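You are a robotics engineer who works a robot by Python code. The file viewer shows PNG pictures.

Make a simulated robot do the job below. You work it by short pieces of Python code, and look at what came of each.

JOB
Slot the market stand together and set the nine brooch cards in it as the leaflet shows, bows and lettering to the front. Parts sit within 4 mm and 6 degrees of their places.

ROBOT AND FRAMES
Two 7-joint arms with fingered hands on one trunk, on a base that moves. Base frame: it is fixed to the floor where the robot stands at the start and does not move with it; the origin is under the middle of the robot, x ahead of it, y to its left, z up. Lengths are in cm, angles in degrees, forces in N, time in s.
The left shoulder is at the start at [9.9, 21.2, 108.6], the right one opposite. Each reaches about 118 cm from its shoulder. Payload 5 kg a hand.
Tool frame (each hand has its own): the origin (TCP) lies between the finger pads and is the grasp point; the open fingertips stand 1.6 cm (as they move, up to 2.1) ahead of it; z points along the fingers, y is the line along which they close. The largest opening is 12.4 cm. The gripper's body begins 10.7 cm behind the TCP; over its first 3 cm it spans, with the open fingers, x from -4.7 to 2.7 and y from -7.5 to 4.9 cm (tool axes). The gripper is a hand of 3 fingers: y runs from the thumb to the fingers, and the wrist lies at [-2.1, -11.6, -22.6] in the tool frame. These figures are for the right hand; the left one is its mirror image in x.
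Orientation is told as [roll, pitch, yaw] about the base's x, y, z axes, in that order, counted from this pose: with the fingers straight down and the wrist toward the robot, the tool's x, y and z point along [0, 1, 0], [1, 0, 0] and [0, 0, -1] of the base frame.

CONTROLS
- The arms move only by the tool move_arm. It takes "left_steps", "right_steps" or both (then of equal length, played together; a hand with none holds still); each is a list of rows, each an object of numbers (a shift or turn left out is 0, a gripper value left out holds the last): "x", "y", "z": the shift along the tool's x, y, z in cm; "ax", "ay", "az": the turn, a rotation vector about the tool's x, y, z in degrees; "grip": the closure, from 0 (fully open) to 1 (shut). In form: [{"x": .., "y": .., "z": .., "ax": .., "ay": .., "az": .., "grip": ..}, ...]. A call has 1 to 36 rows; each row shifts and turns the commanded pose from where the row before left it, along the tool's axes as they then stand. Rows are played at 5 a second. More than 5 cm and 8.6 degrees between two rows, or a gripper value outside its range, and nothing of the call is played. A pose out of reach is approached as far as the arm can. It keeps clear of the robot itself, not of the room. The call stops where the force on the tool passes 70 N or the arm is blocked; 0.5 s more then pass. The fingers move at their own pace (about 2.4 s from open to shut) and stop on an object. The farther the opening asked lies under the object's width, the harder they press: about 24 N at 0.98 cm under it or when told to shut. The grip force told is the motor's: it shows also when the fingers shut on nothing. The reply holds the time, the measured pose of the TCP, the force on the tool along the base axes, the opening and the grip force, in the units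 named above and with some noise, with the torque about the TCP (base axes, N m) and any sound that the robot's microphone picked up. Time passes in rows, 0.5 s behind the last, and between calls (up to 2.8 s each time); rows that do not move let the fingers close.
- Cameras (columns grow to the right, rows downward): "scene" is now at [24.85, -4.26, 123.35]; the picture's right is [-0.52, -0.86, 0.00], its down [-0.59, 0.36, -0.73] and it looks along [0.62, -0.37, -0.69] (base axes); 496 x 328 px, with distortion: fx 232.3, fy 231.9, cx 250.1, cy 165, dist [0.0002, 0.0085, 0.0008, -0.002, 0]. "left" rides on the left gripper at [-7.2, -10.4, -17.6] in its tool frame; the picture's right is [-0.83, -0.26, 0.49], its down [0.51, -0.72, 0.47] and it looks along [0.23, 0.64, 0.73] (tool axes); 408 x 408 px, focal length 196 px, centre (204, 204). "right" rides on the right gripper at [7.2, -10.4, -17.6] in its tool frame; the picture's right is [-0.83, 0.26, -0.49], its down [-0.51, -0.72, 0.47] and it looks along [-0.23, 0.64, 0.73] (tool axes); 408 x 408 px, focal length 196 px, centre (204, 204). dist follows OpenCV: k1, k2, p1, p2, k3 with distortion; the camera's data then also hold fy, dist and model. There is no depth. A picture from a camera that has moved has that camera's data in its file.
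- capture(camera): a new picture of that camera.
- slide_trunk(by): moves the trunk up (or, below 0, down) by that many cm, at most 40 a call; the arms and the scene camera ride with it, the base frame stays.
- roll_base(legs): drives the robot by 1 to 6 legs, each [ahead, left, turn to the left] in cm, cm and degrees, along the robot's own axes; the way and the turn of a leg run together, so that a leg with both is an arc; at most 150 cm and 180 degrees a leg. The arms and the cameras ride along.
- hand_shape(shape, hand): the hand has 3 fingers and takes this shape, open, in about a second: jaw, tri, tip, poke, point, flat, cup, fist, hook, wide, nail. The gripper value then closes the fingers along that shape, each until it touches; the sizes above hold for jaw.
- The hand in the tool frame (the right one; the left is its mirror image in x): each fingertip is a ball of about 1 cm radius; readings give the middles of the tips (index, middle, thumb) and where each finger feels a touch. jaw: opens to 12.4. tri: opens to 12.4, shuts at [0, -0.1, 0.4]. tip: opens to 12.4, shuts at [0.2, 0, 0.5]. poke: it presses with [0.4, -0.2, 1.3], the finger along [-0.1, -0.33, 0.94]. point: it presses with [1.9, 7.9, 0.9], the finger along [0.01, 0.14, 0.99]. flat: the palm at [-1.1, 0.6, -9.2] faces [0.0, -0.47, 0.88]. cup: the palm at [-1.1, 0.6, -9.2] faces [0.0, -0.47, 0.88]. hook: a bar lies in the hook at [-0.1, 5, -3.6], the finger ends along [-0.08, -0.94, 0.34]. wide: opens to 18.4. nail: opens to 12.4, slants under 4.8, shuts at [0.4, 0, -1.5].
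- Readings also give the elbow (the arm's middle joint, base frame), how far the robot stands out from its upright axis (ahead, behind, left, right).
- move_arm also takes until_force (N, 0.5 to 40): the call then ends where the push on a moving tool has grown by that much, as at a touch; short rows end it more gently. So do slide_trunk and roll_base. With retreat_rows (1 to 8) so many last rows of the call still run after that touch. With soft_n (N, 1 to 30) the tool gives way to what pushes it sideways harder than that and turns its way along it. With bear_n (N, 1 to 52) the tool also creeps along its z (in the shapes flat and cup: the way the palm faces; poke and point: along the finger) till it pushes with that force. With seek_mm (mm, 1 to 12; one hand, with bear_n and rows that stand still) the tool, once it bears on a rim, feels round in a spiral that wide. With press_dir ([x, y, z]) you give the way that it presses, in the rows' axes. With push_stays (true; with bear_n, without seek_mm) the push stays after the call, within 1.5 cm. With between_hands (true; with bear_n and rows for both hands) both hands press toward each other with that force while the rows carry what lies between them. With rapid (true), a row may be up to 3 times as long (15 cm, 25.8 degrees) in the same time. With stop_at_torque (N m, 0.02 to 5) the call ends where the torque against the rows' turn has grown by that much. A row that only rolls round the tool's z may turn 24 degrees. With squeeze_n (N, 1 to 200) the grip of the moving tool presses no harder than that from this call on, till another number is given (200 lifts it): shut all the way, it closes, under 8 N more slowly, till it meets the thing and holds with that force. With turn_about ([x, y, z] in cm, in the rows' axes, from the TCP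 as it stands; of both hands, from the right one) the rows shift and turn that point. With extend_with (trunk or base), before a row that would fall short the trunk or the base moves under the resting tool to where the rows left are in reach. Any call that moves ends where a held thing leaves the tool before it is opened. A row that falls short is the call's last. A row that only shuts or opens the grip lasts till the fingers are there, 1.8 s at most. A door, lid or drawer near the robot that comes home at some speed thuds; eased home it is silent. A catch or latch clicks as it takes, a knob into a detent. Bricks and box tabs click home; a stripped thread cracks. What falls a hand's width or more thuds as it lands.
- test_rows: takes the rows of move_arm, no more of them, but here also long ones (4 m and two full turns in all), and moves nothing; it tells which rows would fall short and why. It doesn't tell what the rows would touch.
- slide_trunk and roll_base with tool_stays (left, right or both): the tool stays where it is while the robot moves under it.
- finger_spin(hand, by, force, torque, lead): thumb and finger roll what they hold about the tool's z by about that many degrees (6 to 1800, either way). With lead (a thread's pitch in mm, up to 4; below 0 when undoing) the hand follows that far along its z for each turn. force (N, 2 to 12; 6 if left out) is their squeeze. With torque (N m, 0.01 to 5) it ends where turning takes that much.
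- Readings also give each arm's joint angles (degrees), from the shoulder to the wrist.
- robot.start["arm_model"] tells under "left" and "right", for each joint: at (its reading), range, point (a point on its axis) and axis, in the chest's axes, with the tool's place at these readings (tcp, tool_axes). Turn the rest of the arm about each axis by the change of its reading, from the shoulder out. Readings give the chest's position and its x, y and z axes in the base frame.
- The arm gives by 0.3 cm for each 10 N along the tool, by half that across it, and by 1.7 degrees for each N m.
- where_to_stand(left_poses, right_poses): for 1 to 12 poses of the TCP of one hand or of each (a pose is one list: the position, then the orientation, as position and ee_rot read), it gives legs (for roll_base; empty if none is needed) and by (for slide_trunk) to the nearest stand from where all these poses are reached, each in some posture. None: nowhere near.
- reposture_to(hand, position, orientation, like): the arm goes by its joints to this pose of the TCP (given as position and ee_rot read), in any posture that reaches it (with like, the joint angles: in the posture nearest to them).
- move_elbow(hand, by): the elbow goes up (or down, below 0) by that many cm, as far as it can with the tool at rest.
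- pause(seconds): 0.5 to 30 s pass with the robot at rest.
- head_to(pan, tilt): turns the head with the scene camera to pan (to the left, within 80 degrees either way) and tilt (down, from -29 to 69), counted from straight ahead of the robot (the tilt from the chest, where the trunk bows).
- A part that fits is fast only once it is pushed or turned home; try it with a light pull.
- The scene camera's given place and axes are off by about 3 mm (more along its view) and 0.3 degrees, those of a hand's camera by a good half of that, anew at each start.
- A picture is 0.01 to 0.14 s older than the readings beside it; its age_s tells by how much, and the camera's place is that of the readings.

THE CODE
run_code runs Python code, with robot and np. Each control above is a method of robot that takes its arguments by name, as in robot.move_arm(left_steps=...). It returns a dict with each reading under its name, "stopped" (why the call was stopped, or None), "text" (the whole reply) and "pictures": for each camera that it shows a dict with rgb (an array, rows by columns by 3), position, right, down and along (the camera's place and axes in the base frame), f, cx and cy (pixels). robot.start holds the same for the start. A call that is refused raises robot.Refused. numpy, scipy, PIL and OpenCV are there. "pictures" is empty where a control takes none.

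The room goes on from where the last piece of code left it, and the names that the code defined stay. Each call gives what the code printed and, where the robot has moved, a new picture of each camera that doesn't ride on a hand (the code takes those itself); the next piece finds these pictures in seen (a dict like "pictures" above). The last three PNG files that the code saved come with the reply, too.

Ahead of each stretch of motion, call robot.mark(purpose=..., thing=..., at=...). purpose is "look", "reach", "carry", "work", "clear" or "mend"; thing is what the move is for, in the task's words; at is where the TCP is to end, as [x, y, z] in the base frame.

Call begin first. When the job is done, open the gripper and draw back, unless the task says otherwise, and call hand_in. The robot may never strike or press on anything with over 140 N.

Request:
begin()

```text
The code runs in /workdir/runs/start0.
time_s: 0.0
left_position: [71.91, -6.21, 108.72]
left_ee_rot: [-0.1, 0.0, 0.2]
left_wrist_force: [-0.1, -0.2, 0.5]
left_moment: [0.03, 0.02, 0.0]
left_finger_gap: 12.38
left_grasp_force: 0.1
left_shape: jaw
left_fingertips: [[-0.93, 7.1, 0.4], [1.53, 7.2, 0.46], [-0.02, -7.25, 0.13]]
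left_joint angles: [122.0, 17.7, -56.0, 106.7, 54.4, -115.2, 68.7]
left_elbow: [56.57, 32.87, 107.32]
right_position: [43.46, -53.99, 113.39]
right_ee_rot: [0.1, 0.0, -0.1]
right_wrist_force: [-0.4, 0.2, 0.0]
right_moment: [-0.02, -0.01, 0.0]
right_finger_gap: 12.38
right_grasp_force: 0.0
right_shape: jaw
right_fingertips: [[0.92, 7.07, 0.41], [-1.69, 7.2, 0.56], [0.04, -7.22, 0.23]]
right_joint angles: [13.5, 76.2, 76.5, 124.2, 93.3, -107.2, 21.8]
right_elbow: [7.46, -68.54, 100.96]
trunk travel left (down, up): [-27.5, 28.8]
robot x, y, heading: [-0.03, 0.14, 0.2]
stands out: [81.4, 29.7, 41.3, 76.2]
chest position: [8.18, 0.03, 109.77]
chest axes: [[0.8074, 0.0, -0.59], [0.0, 1.0, 0.0], [0.59, 0.0, 0.8074]]
head pan, tilt: [-31.1, 43.5]
at 0 s; pictures: scene
```

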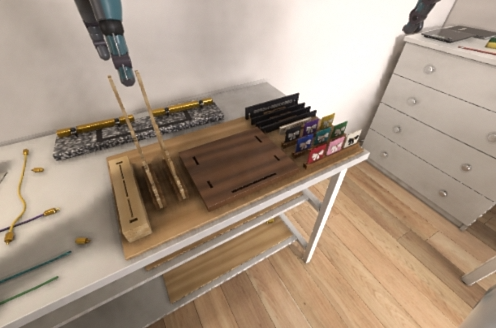

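```python
from PIL import Image
import cv2, json, os
print(robot.start.keys())
for k,v in robot.start.items():
    if k not in ('pictures','text'): print(k, v)
def up(p, name, s=3, box=None):
    im = p['rgb'] if isinstance(p, dict) else p
    if box: im = im[box[1]:box[3], box[0]:box[2]]
    Image.fromarray(im).resize((int(im.shape[1]*s), int(im.shape[0]*s)), Image.LANCZOS).save(name)
p=robot.start['pictures']['scene']
print({k:v for k,v in p.items() if k!='rgb'})
up(p,'s0.png',3)
L=robot.capture(camera='left'); R=robot.capture(camera='right')
print(L.keys(), L['pictures'].keys())
up(L['pictures']['left'],'l0.png',2.5); up(R['pictures']['right'],'r0.png',2.5)
```

```text
dict_keys(['stopped', 'text', 'time_s', 'left_position', 'left_ee_rot', 'left_wrist_force', 'left_moment', 'left_finger_gap', 'left_grasp_force', 'left_shape', 'left_fingertips', 'left_joint angles', 'left_elbow', 'right_position', 'right_ee_rot', 'right_wrist_force', 'right_moment', 'right_finger_gap', 'right_grasp_force', 'right_shape', 'right_fingertips', 'right_joint angles', 'right_elbow', 'trunk travel left (down, up)', 'robot x, y, heading', 'stands out', 'chest position', 'chest axes', 'head pan, tilt', 'pictures', 'arm_model'])
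stopped None
time_s 0.0
left_position [71.91, -6.21, 108.72]
left_ee_rot [-0.1, 0.0, 0.2]
left_wrist_force [-0.1, -0.2, 0.5]
left_moment [0.03, 0.02, 0.0]
left_finger_gap 12.38
left_grasp_force 0.1
left_shape jaw
left_fingertips [[-0.93, 7.1, 0.4], [1.53, 7.2, 0.46], [-0.02, -7.25, 0.13]]
left_joint angles [122.0, 17.7, -56.0, 106.7, 54.4, -115.2, 68.7]
left_elbow [56.57, 32.87, 107.32]
right_position [43.46, -53.99, 113.39]
right_ee_rot [0.1, 0.0, -0.1]
right_wrist_force [-0.4, 0.2, 0.0]
right_moment [-0.02, -0.01, 0.0]
right_finger_gap 12.38
right_grasp_force 0.0
right_shape jaw
right_fingertips [[0.92, 7.07, 0.41], [-1.69, 7.2, 0.56], [0.04, -7.22, 0.23]]
right_joint angles [13.5, 76.2, 76.5, 124.2, 93.3, -107.2, 21.8]
right_elbow [7.46, -68.54, 100.96]
trunk travel left (down, up) [-27.5, 28.8]
robot x, y, heading [-0.03, 0.14, 0.2]
stands out [81.4, 29.7, 41.3, 76.2]
chest position [8.18, 0.03, 109.77]
chest axes [[0.8074, 0.0, -0.59], [0.0, 1.0, 0.0], [0.59, 0.0, 0.8074]]
head pan, tilt [-31.1, 43.5]
arm_model {'left': {'at': [121.98, 17.69, -55.96, 106.67, 54.38, -115.17, 68.75], 'range': [[-66.0, 170.0], [-23.0, 147.0], [-147.0, 147.0], [2.0, 144.0], [-164.0, 164.0], [-115.0, 115.0], [-172.0, 172.0]], 'point': [[2.0, 12.79, 0.0], [2.0, 21.17, 0.0], [13.6, 25.53, 7.24], [40.36, 32.88, 26.32], [38.66, 21.19, 34.87], [29.31, -4.14, 48.02], [34.58, -4.14, 46.43]], 'axis': [[0.0, -1.0, 0.0], [-0.5297, 0.0, 0.8482], [-0.8081, -0.3039, -0.5046], [0.5832, -0.5332, -0.6128], [0.3111, 0.8435, -0.4379], [-0.2703, -0.3631, -0.8917], [-0.9569, -0.0005, 0.2903]], 'slides': [False, False, False, False, False, False, False], 'tcp': [51.96, -6.26, 36.63], 'tool_axes': [[-0.0007, 1.0, -0.0006], [0.8078, 0.0009, 0.5895], [0.5895, 0.0, -0.8078]]}, 'right': {'at': [13.48, 76.16, 76.5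, 124.25, 93.3, -107.18, 21.76], 'range': [[-66.0, 170.0], [-23.0, 147.0], [-147.0, 147.0], [2.0, 144.0], [-164.0, 164.0], [-115.0, 115.0], [-172.0, 172.0]], 'point': [[2.0, -12.8, 0.0], [2.0, -21.17, 0.0], [2.8, -35.11, -3.34], [4.69, -68.46, -7.64], [4.51, -66.81, 6.84], [3.74, -56.18, 34.92], [9.0, -56.18, 33.32]], 'axis': [[0.0, -1.0, 0.0], [-0.9724, 0.0, -0.2332], [0.0558, -0.9709, -0.2327], [-0.9984, -0.0559, -0.0063], [-0.0257, 0.3541, 0.9349], [0.1074, -0.9288, 0.3547], [0.9571, 0.0, -0.2897]], 'slides': [False, False, False, False, False, False, False], 'tcp': [26.39, -54.04, 23.54], 'tool_axes': [[0.0, 1.0, 0.0], [0.8074, 0.0, 0.5901], [0.5901, 0.0, -0.8074]]}}
{'position': array([ 24.85,  -4.26, 123.35]), 'right': array([-0.5161, -0.8565,  0.    ]), 'down': array([-0.5892,  0.3551, -0.7258]), 'along': array([ 0.6216, -0.3746, -0.688 ]), 'f': 232.3, 'cx': 250.1, 'cy': 165.0, 'fy': 231.9, 'dist': array([ 0.0002,  0.0085,  0.0008, -0.002 ,  0.    ]), 'model': 'radial', 'age_s': 0.03}
dict_keys(['stopped', 'text', 'taken', 'pictures']) dict_keys(['left'])
at 0 s; pictures: s0.png, l0.png, r0.png
```

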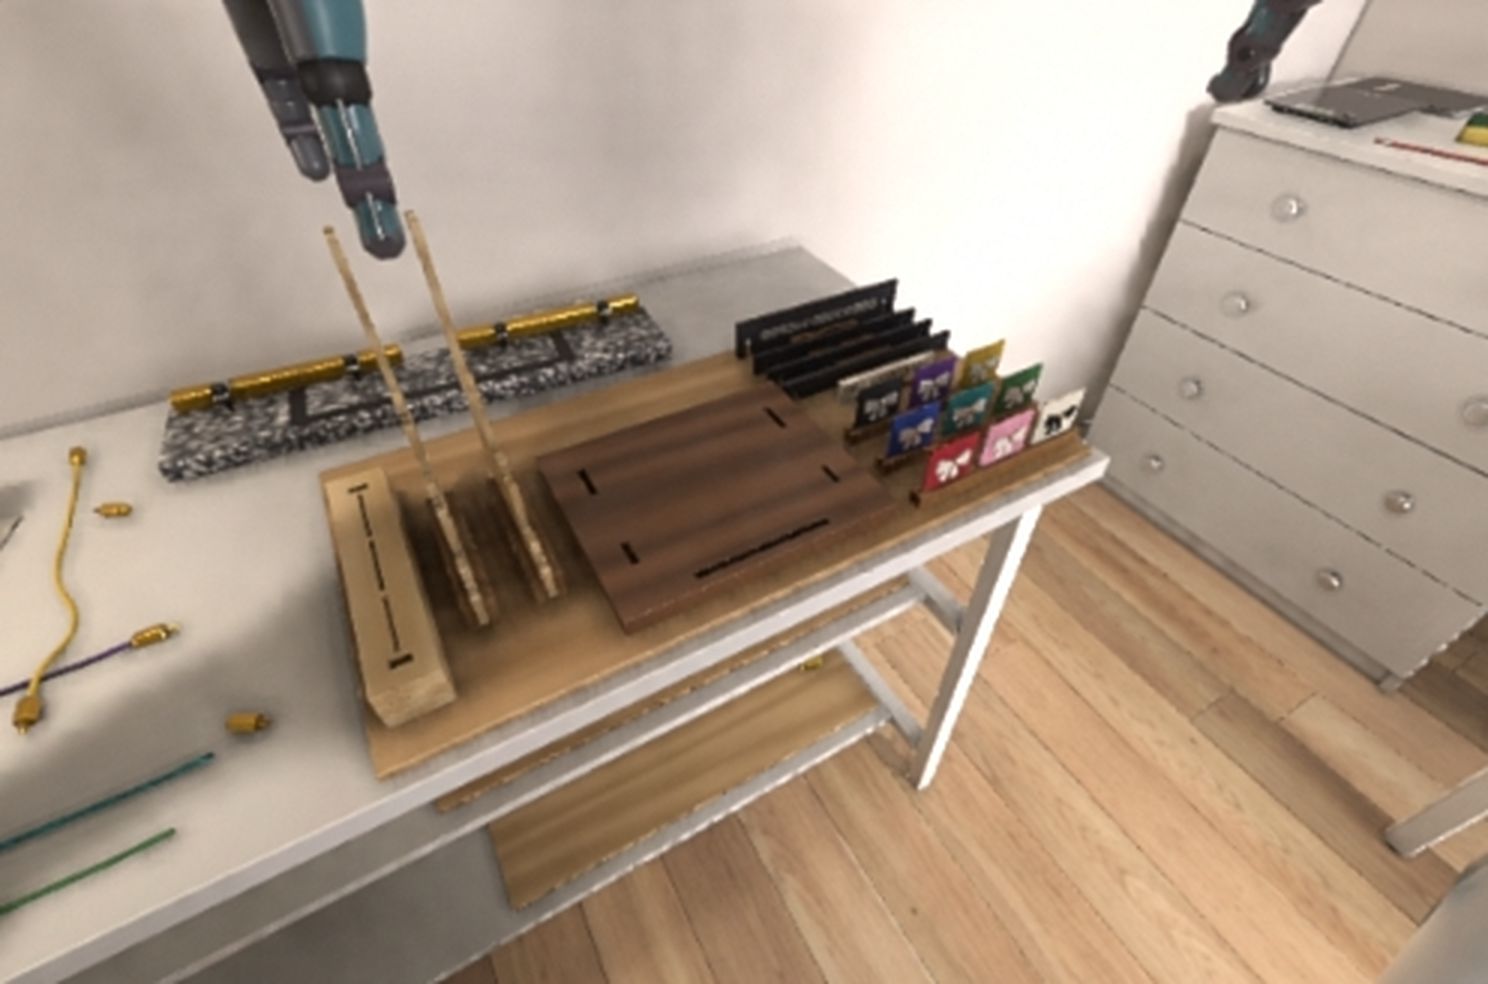

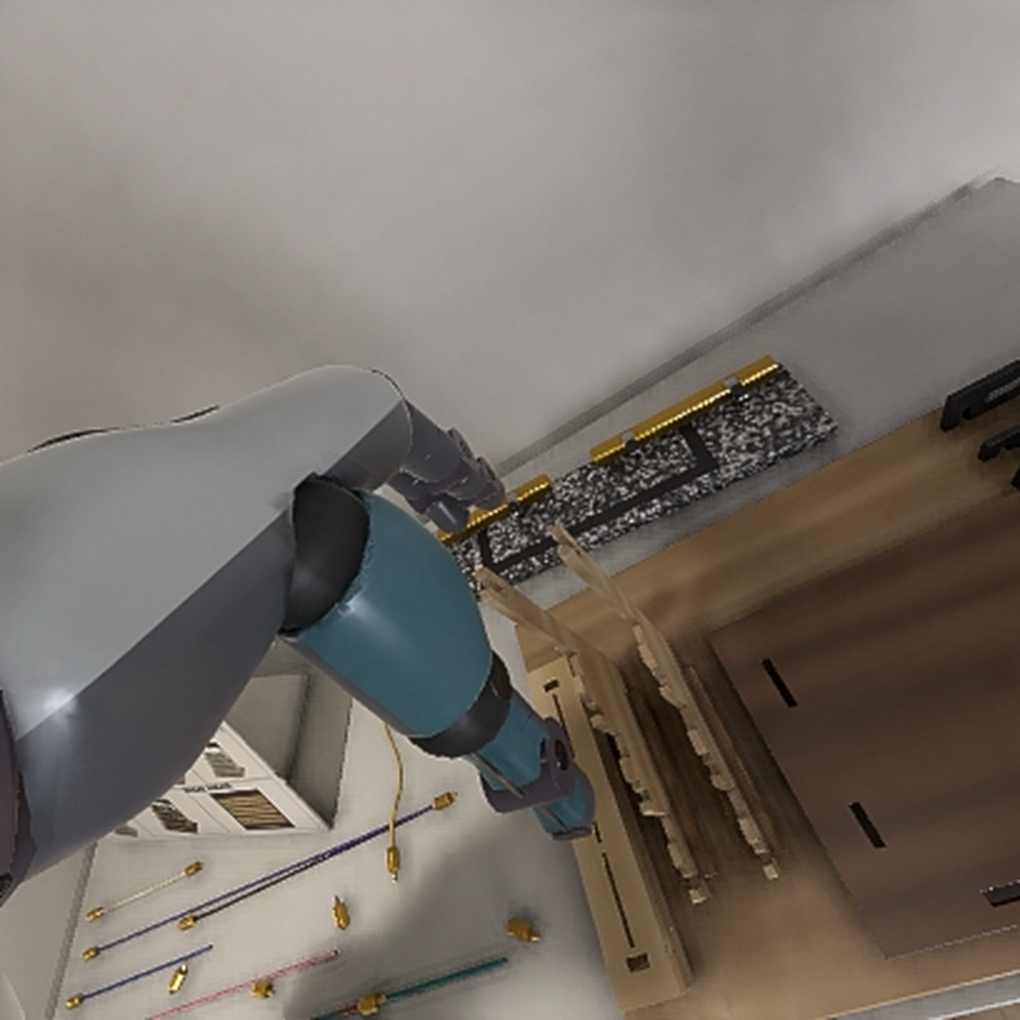

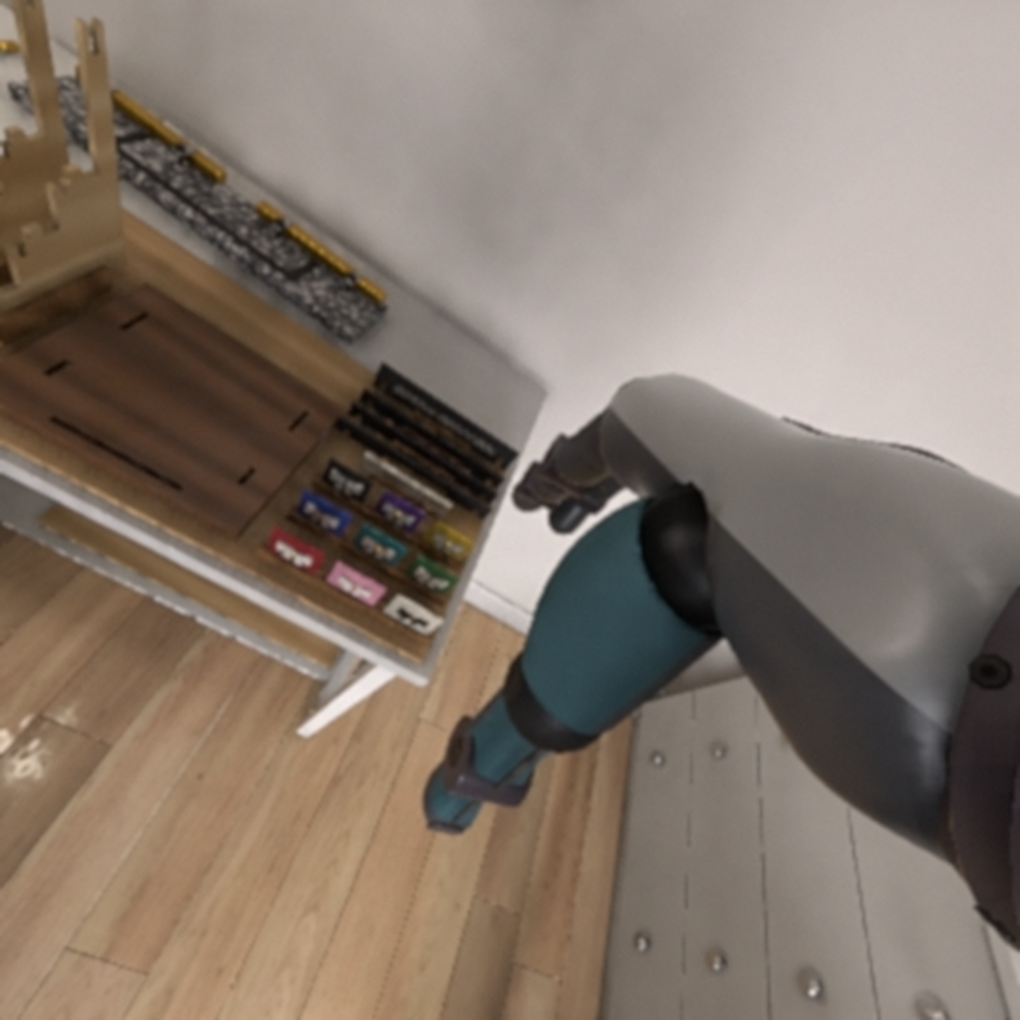

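```python
def ray(p,u,v):
    f=p['f']; fy=p.get('fy',f)
    x=(u-p['cx'])/f; y=(v-p['cy'])/fy
    if 'dist' in p:
        K=np.array([[f,0,p['cx']],[0,fy,p['cy']],[0,0,1.]])
        x,y=cv2.undistortPoints(np.array([[[u,v]]],float),K,np.array(p['dist'],float))[0,0]
    d=np.array(p['right'])*x+np.array(p['down'])*y+np.array(p['along'])
    return np.array(p['position'],float), d/np.linalg.norm(d)
def hit(p,u,v,val,ax=2):
    o,d=ray(p,u,v); return o+d*(val-o[ax])/d[ax]
def proj(p,P):
    P=np.atleast_2d(np.array(P,float))-np.array(p['position'])
    z=P@np.array(p['along']); x=P@np.array(p['right'])/z; y=P@np.array(p['down'])/z
    if 'dist' in p:
        k1,k2,p1,p2,k3=p['dist']; r2=x*x+y*y; k=1+k1*r2+k2*r2**2+k3*r2**3
        x,y=x*k+2*p1*x*y+p2*(r2+2*x*x), y*k+p1*(r2+2*y*y)+2*p2*x*y
    return np.stack([p['f']*x+p['cx'], p.get('fy',p['f'])*y+p['cy']],-1)
def tri(obs):
    A=np.zeros((3,3)); b=np.zeros(3); rs=[]
    for p,u,v in obs:
        o,d=ray(p,u,v); M=np.eye(3)-np.outer(d,d); A+=M; b+=M@o; rs.append((o,M))
    X=np.linalg.solve(A,b)
    return X.round(2), [round(float(np.linalg.norm(M@(X-o))),2) for o,M in rs]
S0=robot.start['pictures']['scene']; L0=L['pictures']['left']; R0=R['pictures']['right']
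def c(v,s): return (v+0.5)/s-0.5
# base board back-left corner, slots
print(tri([(S0,c(588,3),c(481,3)),(L0,c(779,2.5),c(682,2.5)),(R0,c(134,2.5),c(321,2.5))]))
print(tri([(S0,c(630,3),c(552,3)),(L0,c(868,2.5),c(824,2.5)),(R0,c(57,2.5),c(368,2.5))]))
print(tri([(S0,c(775,3),c(416,3)),(R0,c(299,2.5),c(421,2.5))]))
print(tri([(S0,c(831,3),c(473,3)),(R0,c(246,2.5),c(476,2.5))]))
print(tri([(S0,c(247,3),c(722,3)),(L0,c(523,2.5),c(930,2.5))]))
print(hit(L0,c(330,2.5),c(830,2.5),75), hit(L0,c(110,2.5),c(835,2.5),75))
```

```text
(array([ 70.54, -15.28,  82.58]), [0.06, 0.08, 0.08])
(array([ 61.05, -15.11,  82.55]), [0.11, 0.13, 0.13])
(array([ 70.36, -34.36,  82.42]), [0.02, 0.02])
(array([ 60.72, -34.09,  82.46]), [0.02, 0.02])
(array([61.92, 12.09, 80.72]), [0.03, 0.03])
[77.17448246 38.31795322 75.        ] [91.2421878  85.77728808 75.        ]
at 0 s; pictures: none, as the robot has not moved
```

```python
robot.mark(purpose='look', thing='leaflet', at=[71.9,-6.2,108.7])
r=robot.head_to(pan=38, tilt=33)
print(r['text'])
S1=robot.capture(camera='scene')['pictures']['scene']
up(S1,'s1.png',3)
```

```text
time_s: 1.8
left_position: [71.91, -6.21, 108.73]
left_ee_rot: [-0.1, 0.0, 0.2]
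left_wrist_force: [0.8, 0.5, 0.9]
left_moment: [0.04, -0.03, 0.0]
left_finger_gap: 12.38
left_grasp_force: 0.0
left_shape: jaw
left_fingertips: [[-0.93, 7.1, 0.4], [1.53, 7.2, 0.46], [-0.02, -7.25, 0.13]]
left_joint angles: [122.0, 17.7, -56.0, 106.7, 54.4, -115.2, 68.7]
left_elbow: [56.57, 32.87, 107.32]
right_position: [43.46, -53.99, 113.4]
right_ee_rot: [0.1, 0.0, -0.1]
right_wrist_force: [-0.4, 0.7, 0.0]
right_moment: [0.0, 0.04, 0.02]
right_finger_gap: 12.33
right_grasp_force: 0.0
right_shape: jaw
right_fingertips: [[0.92, 7.07, 0.41], [-1.69, 7.2, 0.56], [0.04, -7.22, 0.23]]
right_joint angles: [13.5, 76.2, 76.5, 124.2, 93.3, -107.2, 21.8]
right_elbow: [7.46, -68.54, 100.96]
trunk travel left (down, up): [-27.5, 28.8]
robot x, y, heading: [-0.03, 0.14, 0.2]
stands out: [81.4, 29.7, 41.3, 76.2]
chest position: [8.18, 0.03, 109.77]
chest axes: [[0.8074, 0.0, -0.59], [0.0, 1.0, 0.0], [0.59, 0.0, 0.8074]]
head pan, tilt: [37.9, 33.0]
at 2 s; pictures: scene, s1.png
```

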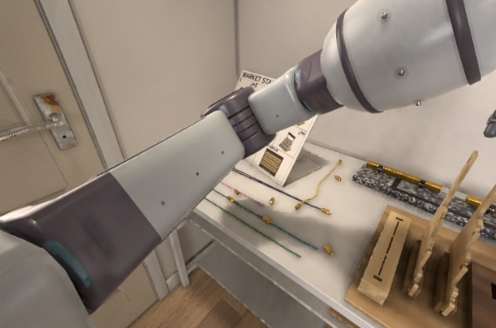

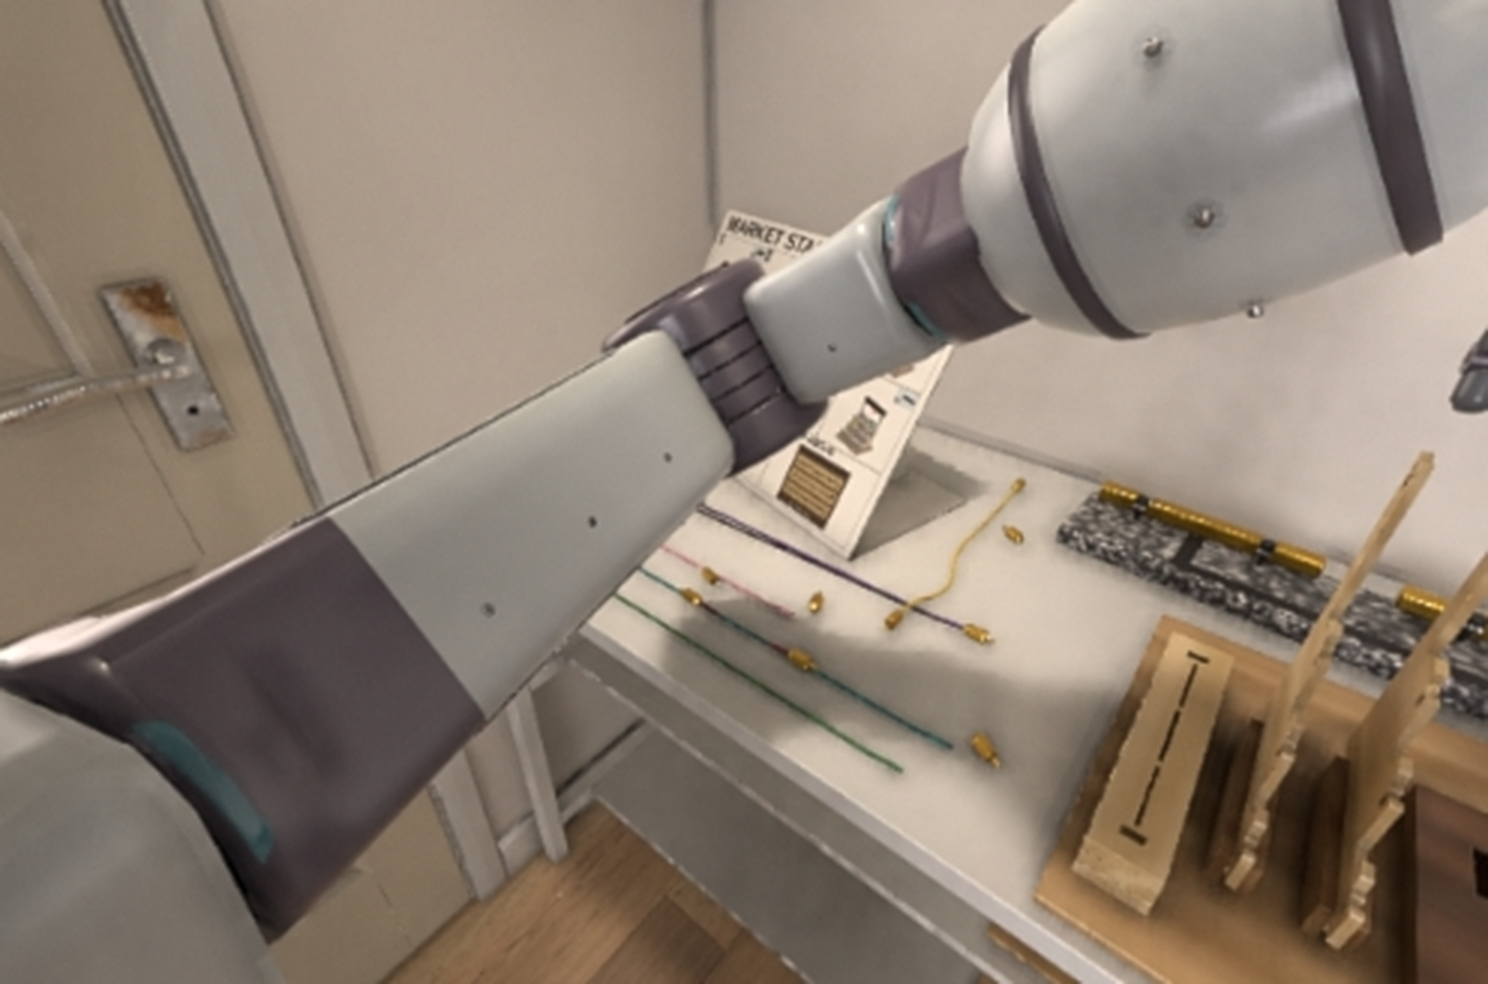

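```python
print({k:v for k,v in S1.items() if k!='rgb'})
BR,_=tri([(S1,c(850,3),c(558,3)),(L0,c(331,2.5),c(829,2.5))]); print(BR,_)
print('back corner',tri([(S1,c(966,3),c(496,3)),(L0,c(352,2.5),c(697,2.5))]))
print(hit(S1,c(850,3),c(558,3),80), hit(S1,c(735,3),c(478,3),80), hit(L0,c(331,2.5),c(829,2.5),80),hit(L0,c(110,2.5),c(835,2.5),80))
print('table corners', hit(S0,c(1108,3),c(457,3),80), hit(S0,c(800,3),c(243,3),80), hit(S0,c(0,3),c(958,3),80), hit(S1,c(590,3),c(625,3),80), hit(S1,c(920,3),c(430,3),80))
up(L0,'a.png',6,(30,250,170,350)); up(S1,'b.png',8,(220,60,340,200))
up(S0,'c.png',9,(235,85,375,180))
```

```text
{'position': array([ 24.81,   5.48, 124.92]), 'right': array([ 0.6147, -0.7888,  0.    ]), 'down': array([-0.4297, -0.3349, -0.8386]), 'along': array([ 0.6615,  0.5155, -0.5447]), 'f': 232.3, 'cx': 250.1, 'cy': 165.0, 'fy': 231.9, 'dist': array([ 0.0002,  0.0085,  0.0008, -0.002 ,  0.    ]), 'model': 'radial', 'age_s': 0.029}
[75.36 32.12 80.9 ] [0.07, 0.07]
back corner (array([86.14, 24.84, 85.27]), [0.45, 0.45])
[76.32035303 32.58973832 80.        ] [81.34552046 52.08413522 80.        ] [75.67980278 33.12121728 80.        ] [88.32766124 76.10861349 80.        ]
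table corners [ 50.97510554 -60.1383186   80.        ] [106.66632782 -61.95066642  80.        ] [54.13539101 23.95335191 80.        ] [53.04639432 46.27752833 80.        ] [107.05256247  39.8757846   80.        ]
at 2 s; pictures: a.png, b.png, c.png
```

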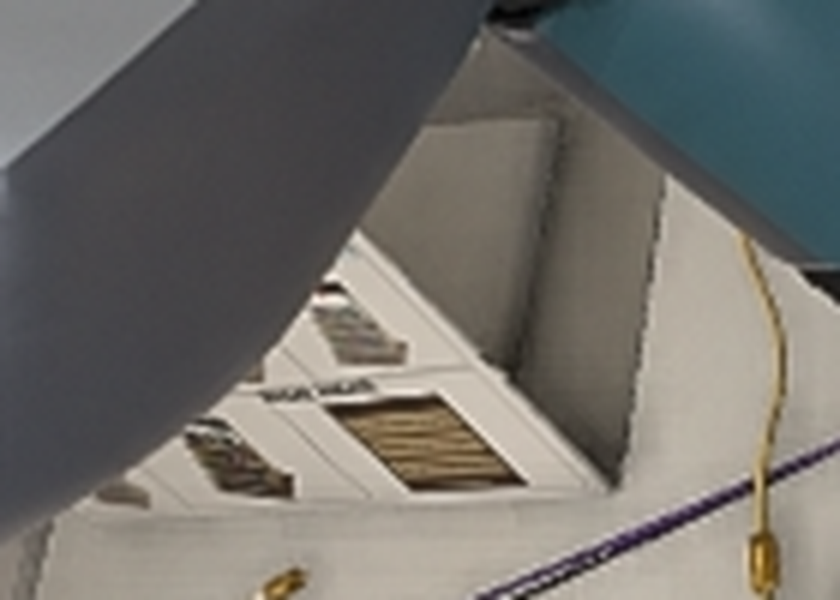

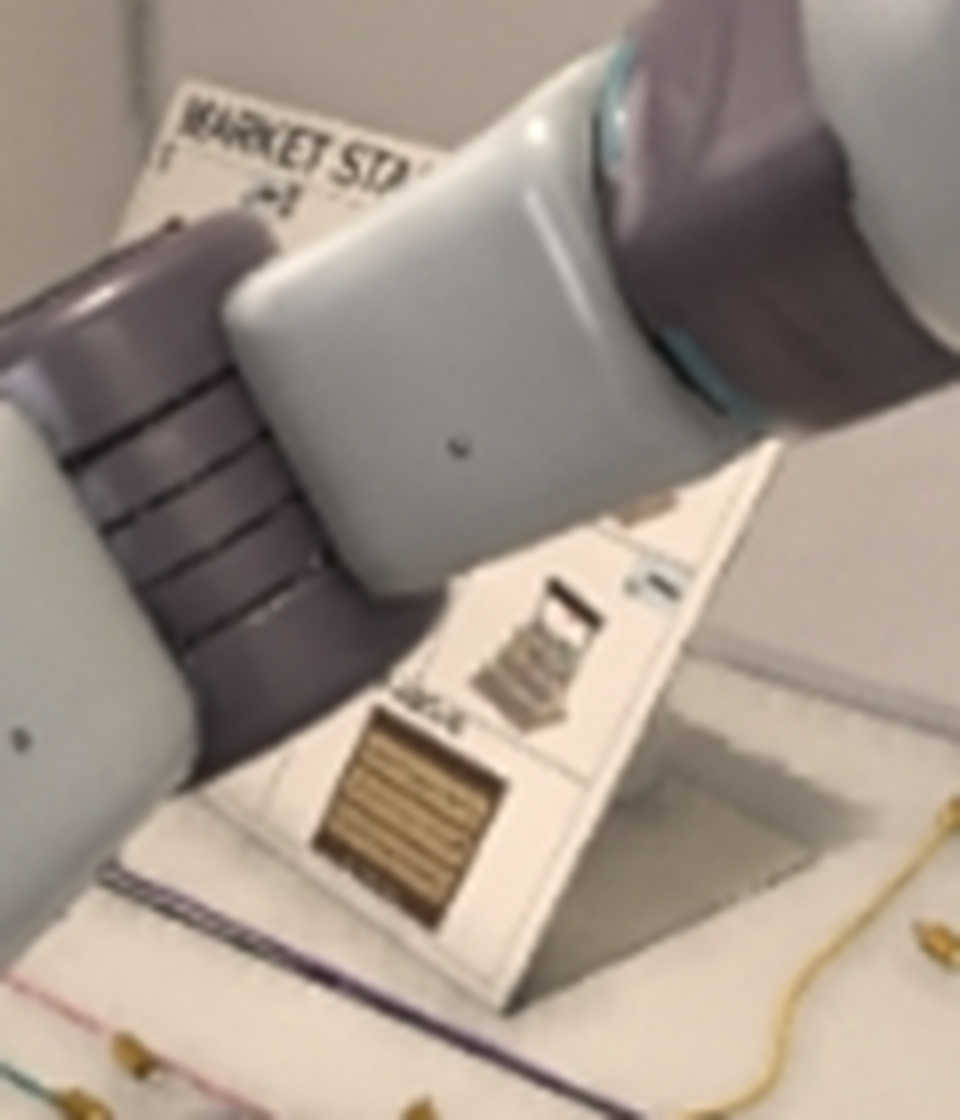

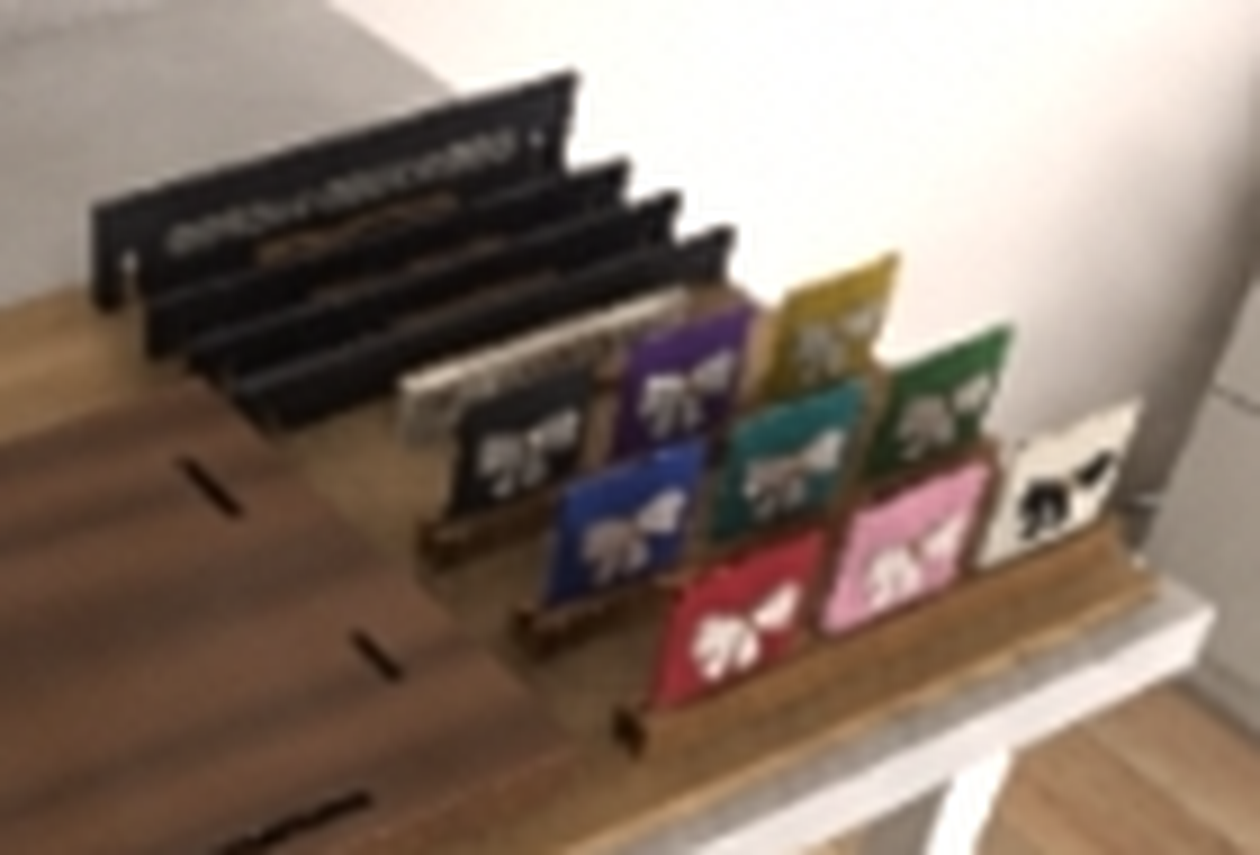

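```python
def plane_of(p,a,b):
    o,d1=ray(p,*a); _,d2=ray(p,*b); n=np.cross(d1,d2); return n/np.linalg.norm(n)
n1=plane_of(S1,(c(850,3),c(558,3)),(c(953,3),c(346,3)))
n2=plane_of(L0,(c(612,6)+30,c(488,6)+250),(c(357,6)+30,c(230,6)+250))
e_up=np.cross(n1,n2); e_up/=np.linalg.norm(e_up)*np.sign(e_up[2]); print(e_up)
e_l=np.array([0.26,0.965,0]); e_l/=np.linalg.norm(e_l); print(e_up@e_l)
nl=np.cross(e_up,e_l); nl/=np.linalg.norm(nl); print(nl)
def hitpl(p,u,v,P0,n):
    o,d=ray(p,u,v); return o+d*((np.array(P0)-o)@n)/(d@n)
TL=hitpl(S1,c(727,3),c(211,3),BR,nl); print(TL,(TL-BR)@e_l,(TL-BR)@e_up)

from scipy.spatial.transform import Rotation as Rot, Slerp
R00=np.array([[0,1,0],[1,0,0],[0,0,-1.]]).T
def Rm(rpy): return Rot.from_euler('xyz',rpy,degrees=True).as_matrix()@R00
def rpy(M): return Rot.from_matrix(M@R00.T).as_euler('xyz',degrees=True)
print(Rm([0,0,0]))
for k,P in (('left',L0),('right',R0)):
    print(k,{a:b for a,b in P.items() if a!='rgb'})
```

```text
[ 0.4807461  -0.12424441  0.86801297]
0.005101123757971514
[-0.83813596  0.22581902  0.49652178]
[100.1843034   68.26272185 106.3660077 ] 41.35634946788201 29.548480657529378
[[ 0.  1.  0.]
 [ 1.  0.  0.]
 [ 0.  0. -1.]]
left {'position': array([ 61.31, -13.52, 126.35]), 'right': array([-0.2615, -0.831 , -0.491 ]), 'down': array([-0.7233,  0.5056, -0.4703]), 'along': array([ 0.639 ,  0.2321, -0.7333]), 'f': 196.5, 'cx': 204.0, 'cy': 204.0, 'age_s': 0.024}
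right {'position': array([ 32.97, -46.76, 130.99]), 'right': array([ 0.262 , -0.8299,  0.4926]), 'down': array([-0.721 , -0.5076, -0.4717]), 'along': array([ 0.6416, -0.2315, -0.7313]), 'f': 196.5, 'cx': 204.0, 'cy': 204.0, 'age_s': 0.025}
at 2 s; pictures: none, as the robot has not moved
```

```python
print('post L',tri([(S0,c(328,3),c(228,3)),(L0,c(483,2.5),c(570,2.5)),(S1,c(1427,3),c(453,3))]))
print('post R',tri([(S0,c(410,3),c(211,3)),(L0,c(557,2.5),c(525,2.5)),(R0,c(92,2.5),c(22,2.5))]))
CAM={'left':dict(p=np.array([-7.2,-10.4,-17.6]))}
def camtool(hand,P,st):
    Rr=Rm(st[hand+'_ee_rot']); t=np.array(st[hand+'_position'])
    return dict(p=Rr.T@(P['position']-t), r=Rr.T@P['right'], d=Rr.T@P['down'], a=Rr.T@P['along'])
CAM={'left':camtool('left',L0,robot.start),'right':camtool('right',R0,robot.start)}
print(CAM)
def vcam(hand,pos,Rr):
    C=CAM[hand]; return dict(position=np.array(pos)+Rr@C['p'],right=Rr@C['r'],down=Rr@C['d'],along=Rr@C['a'],f=196.5,cx=204.,cy=204.)
ST=dict(robot.start); ST.update({k:v for k,v in r.items() if k!='pictures'})
def upd(r):
    ST.update({k:v for k,v in r.items() if k!='pictures'}); return r
def pose(hand): return np.array(ST[hand+'_position'],float), Rm(ST[hand+'_ee_rot'])
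def mkrows(p0,R0_,poses):
    rows=[]; p=np.array(p0,float); Rr=R0_
    for q in poses:
        P,Q=np.array(q[0],float),q[1]
        d=Rr.T@(P-p); w=Rot.from_matrix(Rr.T@Q).as_rotvec(degrees=True)
        row=dict(x=float(d[0]),y=float(d[1]),z=float(d[2]),ax=float(w[0]),ay=float(w[1]),az=float(w[2]))
        if len(q)>2 and q[2] is not None: row['grip']=float(q[2])
        rows.append(row); p,Rr=P,Q
    return rows
def path(p0,R0_,wps,step=4.0,astep=7.0,blend=3.0,ease=True,n=None):
    # wps: list of (pos,R[,grip]); returns smooth list of poses
    P=[np.array(p0,float)]+[np.array(w[0],float) for w in wps]; Q=[R0_]+[w[1] for w in wps]
    G=[w[2] if len(w)>2 else None for w in wps]
    seg=[max(np.linalg.norm(P[i+1]-P[i])/step, np.degrees(Rot.from_matrix(Q[i].T@Q[i+1]).magnitude())/astep,1e-3) for i in range(len(wps))]
    T=np.r_[0,np.cumsum(seg)]; sl=Slerp(T,Rot.from_matrix(np.array(Q)))
    def lin(t): return np.array([np.interp(t,T,[p[k] for p in P]) for k in range(3)])
    def at(t):
        for i in range(1,len(P)-1):
            b=min(blend/step,seg[i-1]/2,seg[i]/2)
            if b>1e-3 and abs(t-T[i])<b:
                s=(t-T[i]+b)/(2*b); return (1-s)**2*lin(T[i]-b)+2*s*(1-s)*P[i]+s*s*lin(T[i]+b)
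        return lin(t)
    if ease:
        N=n or int(np.ceil(T[-1]+1.0)); w=np.ones(N)
        if N>=3: w[0]=0.55; w[-1]=0.45
    else:
        N=n or max(1,int(np.ceil(T[-1]-1e-6))); w=np.ones(N)
    ts=np.cumsum(w)/w.sum()*T[-1]; out=[]
    for t in ts:
        t=min(t,T[-1]); i=min(np.searchsorted(T,t-1e-9,side='left')-1,len(wps)-1); i=max(i,0)
        out.append((at(t),sl(t).as_matrix(),G[i]))
    return out
def show(r,hand=None):
    for h in ([hand] if hand else ['left','right']):
        print(h,'pos',r.get(h+'_position'),'rot',r.get(h+'_ee_rot'),'F',r.get(h+'_wrist_force'),'M',r.get(h+'_moment'),'gap',r.get(h+'_finger_gap'),'gf',r.get(h+'_grasp_force'))
        print('   joints',r.get(h+'_joint angles'),'elbow',r.get(h+'_elbow'))
    known=('time_s','left_','right_','trunk travel','robot x','stands out','chest','head pan')
    extra=[l for l in r['text'].split('\n') if not l.startswith(known) or 'touch' in l]
    print('t',r.get('time_s'),'stopped',r.get('stopped'),extra)
corners=np.array([BR,BR+42*e_l,BR+42*e_l+29.7*e_up,BR+29.7*e_up])
for pos,o in [((72,60,93),(0,0,0)),((74,60,95),(0,-10,0)),((74,62,97),(10,-15,5)),((72,64,97),(15,-15,10))]:
    v=vcam('left',pos,Rm(o)); print(pos,o,v['position'].round(1),proj(v,corners).round(0).tolist(), ((np.array(pos)+Rm(o)@np.array([0,8.2,1]))-BR)@nl)
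```

```text
post L (array([ 77.37,  -3.9 , 104.77]), [0.09, 0.02, 0.08])
post R (array([ 77.05,  -8.98, 104.91]), [0.13, 0.25, 0.35])
{'left': {'p': array([ -7.30371362, -10.62545208, -17.61727945]), 'r': array([-0.82922391, -0.26439914,  0.49244802]), 'd': array([ 0.50894176, -0.72153072,  0.46941244]), 'a': array([0.23114756, 0.63980629, 0.73289769])}, 'right': {'p': array([  7.24238729, -10.50260275, -17.58738644]), 'r': array([-0.82858045,  0.26344805, -0.4940469 ]), 'd': array([-0.5096801 , -0.72011297,  0.47081116]), 'a': array([-0.23165585,  0.64200307,  0.7308968 ])}}
(72, 60, 93) (0, 0, 0) [ 61.4  52.7 110.6] [[416.0, 154.0], [164.0, 233.0], [68.0, 92.0], [391.0, -191.0]] 7.750647890351352
(74, 60, 95) (0, -10, 0) [ 60.5  52.7 110.5] [[445.0, 185.0], [179.0, 257.0], [104.0, 125.0], [382.0, -93.0]] 7.740838854919017
(74, 62, 97) (10, -15, 5) [ 60.5  50.5 109.8] [[566.0, 165.0], [215.0, 253.0], [142.0, 132.0], [445.0, -192.0]] 9.84936244531165
(72, 64, 97) (15, -15, 10) [ 60.1  50.1 108.9] [[677.0, 120.0], [233.0, 233.0], [157.0, 113.0], [547.0, -399.0]] 12.27135452658459
at 2 s; pictures: none, as the robot has not moved
```

```python
maskL=np.zeros((408,408),np.uint8)
poly=np.array([(0,462),(80,430),(230,405),(330,362),(390,372),(415,410),(460,430),(505,490),(470,530),(450,560),(510,680),(570,730),(597,800),(580,840),(545,835),(490,800),(410,740),(280,640),(200,760),(0,900)])/2.5
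cv2.fillPoly(maskL,[poly.astype(np.int32)],1)
dt=cv2.distanceTransform(1-maskL,cv2.DIST_L2,3)
gs=np.array([BR+a*e_l+b*e_up for a in np.linspace(0.5,41.5,9) for b in np.linspace(0.5,27,7)])
rng=np.random.default_rng(0); best=[]
def score(x):
    pos=x[:3]; Rr=Rm(x[3:]); v=vcam('left',pos,Rr)
    if ((gs-v['position'])@v['along']).min()<5: return -99
    uv=proj(v,gs)
    pen=np.maximum(0,6-uv).sum()+np.maximum(0,uv-402).sum()
    ii=np.clip(uv,0,407).astype(int); pen+=(maskL[ii[:,1],ii[:,0]]*20).sum()+np.maximum(0,4-dt[ii[:,1],ii[:,0]]).sum()
    J=np.stack([proj(v,gs+e_l)-uv,proj(v,gs+e_up)-uv],-1); s=np.linalg.svd(J,compute_uv=False)[:,1]
    tips=pos+(Rr@np.array([[0,8.2,1],[0,-8,1]]).T).T
    pen+=np.maximum(0,6-(tips-BR)@nl).sum()*5+np.maximum(0,88-tips[:,2]).sum()*5
    return 0.5*s.min()+0.5*s.mean()-0.05*pen-0.004*np.abs(x[3:]).sum()
from scipy.optimize import differential_evolution
res=differential_evolution(lambda x:-score(x),[(55,85),(35,75),(88,110),(-40,40),(-55,10),(-40,60)],seed=1,maxiter=80,popsize=14,tol=1e-3,polish=False)
x=res.x; print(x.round(1),-res.fun); v=vcam('left',x[:3],Rm(x[3:])); print(v['position'],proj(v,corners).round(0).tolist())
p0,Q0=pose('left')
ps=path(p0,Q0,[((68,12,111),Rm(x[3:]*0.25)),(x[:3],Rm(x[3:]))],step=4.6,blend=10)
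rows=mkrows(p0,Q0,ps); print(len(rows))
print(robot.test_rows(left_steps=rows)['text'])
```

```text
[ 73.6  74.7  95.  -35.5 -17.9   0.7] 4.610943007525833
[ 57.74558095  78.78802181 109.44032868] [[405.0, 253.0], [196.0, 255.0], [195.0, 107.0], [404.0, 106.0]]
20
every row is in reach
left fingertips at the last pose, as now bent (base frame): [[80.5, 73.7, 97.5], [81.0, 75.7, 96.1], [67.0, 74.5, 92.8]]
at 2 s; pictures: scene
```

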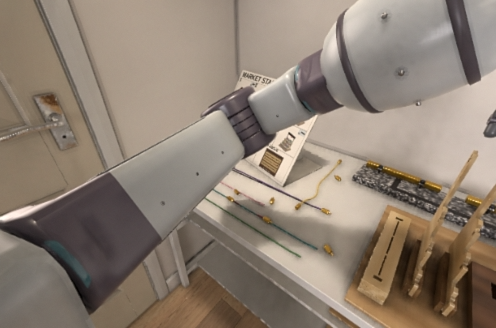

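```python
print('wall', hit(S1,c(600,3),c(800,3),0), hit(S1,c(300,3),c(984,3),0), hit(S1,c(500,3),c(880,3),0))
def optview(a0,a1,b0,b1,ymax=64,seed=1):
    global gs
    gs=np.array([BR+a*e_l+b*e_up for a in np.linspace(a0,a1,7) for b in np.linspace(b0,b1,7)])
    res=differential_evolution(lambda x:-score(x),[(55,88),(25,ymax),(88,112),(-35,35),(-50,10),(-40,60)],seed=seed,maxiter=100,popsize=14,tol=1e-3,polish=False)
    x=res.x; v=vcam('left',x[:3],Rm(x[3:])); print(x.round(1),round(-res.fun,2),v['position'].round(1),proj(v,gs[[0,42,48,6]]).round(0).tolist()); return x
xa=optview(1,21,1,27); xb=optview(21,41,1,27,70)
xc=optview(1,21,1,14); xd=optview(1,41,1,10,70)
```

```text
wall [71.65321837 79.59707     0.        ] [21.56154914 92.81547129  0.        ] [50.29856598 81.78096247  0.        ]
[ 73.7  57.9  90.8 -17.7 -13.7   8. ] 6.31 [ 59.3  54.3 106.8] [[401.0, 228.0], [248.0, 235.0], [226.0, 64.0], [400.0, 7.0]]
[ 88.   69.6 107.8  -5.3 -27.3 -22.3] 5.91 [ 69.4  71.1 119.1] [[402.0, 315.0], [281.0, 380.0], [194.0, 229.0], [300.0, 167.0]]
[71.3 58.2 89.   0.1  0.   2.2] 6.71 [ 61.   50.5 106.6] [[402.0, 137.0], [242.0, 188.0], [207.0, 107.0], [393.0, 6.0]]
[ 79.8  70.   95.2  24.  -15.5 -39.9] 5.69 [ 60.4  68.2 105. ] [[402.0, 32.0], [251.0, 269.0], [204.0, 241.0], [340.0, 7.0]]
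at 2 s; pictures: none, as the robot has not moved
```

```python
def go(hand,wps,step=4.5,astep=7.5,blend=4.0,quiet=False,start=None,test=False,ease=True,n=None,**kw):
    p0,Q0=start if start is not None else pose(hand)
    ps=path(p0,Q0,wps,step=step,astep=astep,blend=blend,ease=ease,n=n)
    rows=mkrows(p0,Q0,ps)
    if test:
        t=robot.test_rows(**{hand+'_steps':rows})['text']; print(len(rows),t); return t
    assert len(rows)<=36,len(rows)
    r=upd(robot.move_arm(**{hand+'_steps':rows},**kw))
    if not quiet: show(r,hand)
    return r
def cap(cam): return robot.capture(camera=cam)['pictures'][cam]
w=[((68,14,110.5),Rm((-4,-4,2))),((72.5,56,91.5),Rm((-15,-13,8)))]
t=go('left',w,blend=12,test=True)
if 'every row' in t:
    robot.mark(purpose='look',thing='leaflet',at=[72.5,56,91.5])
    r=go('left',w,blend=12)
    LA=cap('left'); up(LA,'la.png',3.5); S2=cap('scene'); up(S2,'s2.png',3)
```

```text
16 every row is in reach
left fingertips at the last pose, as now bent (base frame): [[79.6, 56.0, 93.0], [79.5, 58.4, 92.3], [65.7, 55.0, 89.8]]
left pos [72.42, 56.22, 91.59] rot [-14.8, -12.8, 7.9] F [-0.6, -0.3, -0.7] M [-0.01, 0.02, -0.02] gap 12.38 gf 0.0
   joints [102.2, 92.2, -65.1, 106.1, 82.7, -39.4, 29.4] elbow [11.63, 69.13, 109.17]
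t 5.5 stopped None ["left joints allow a turn about the tool's z of: [180.0, -150.0]"]
at 6 s; pictures: scene, la.png, s2.png
```

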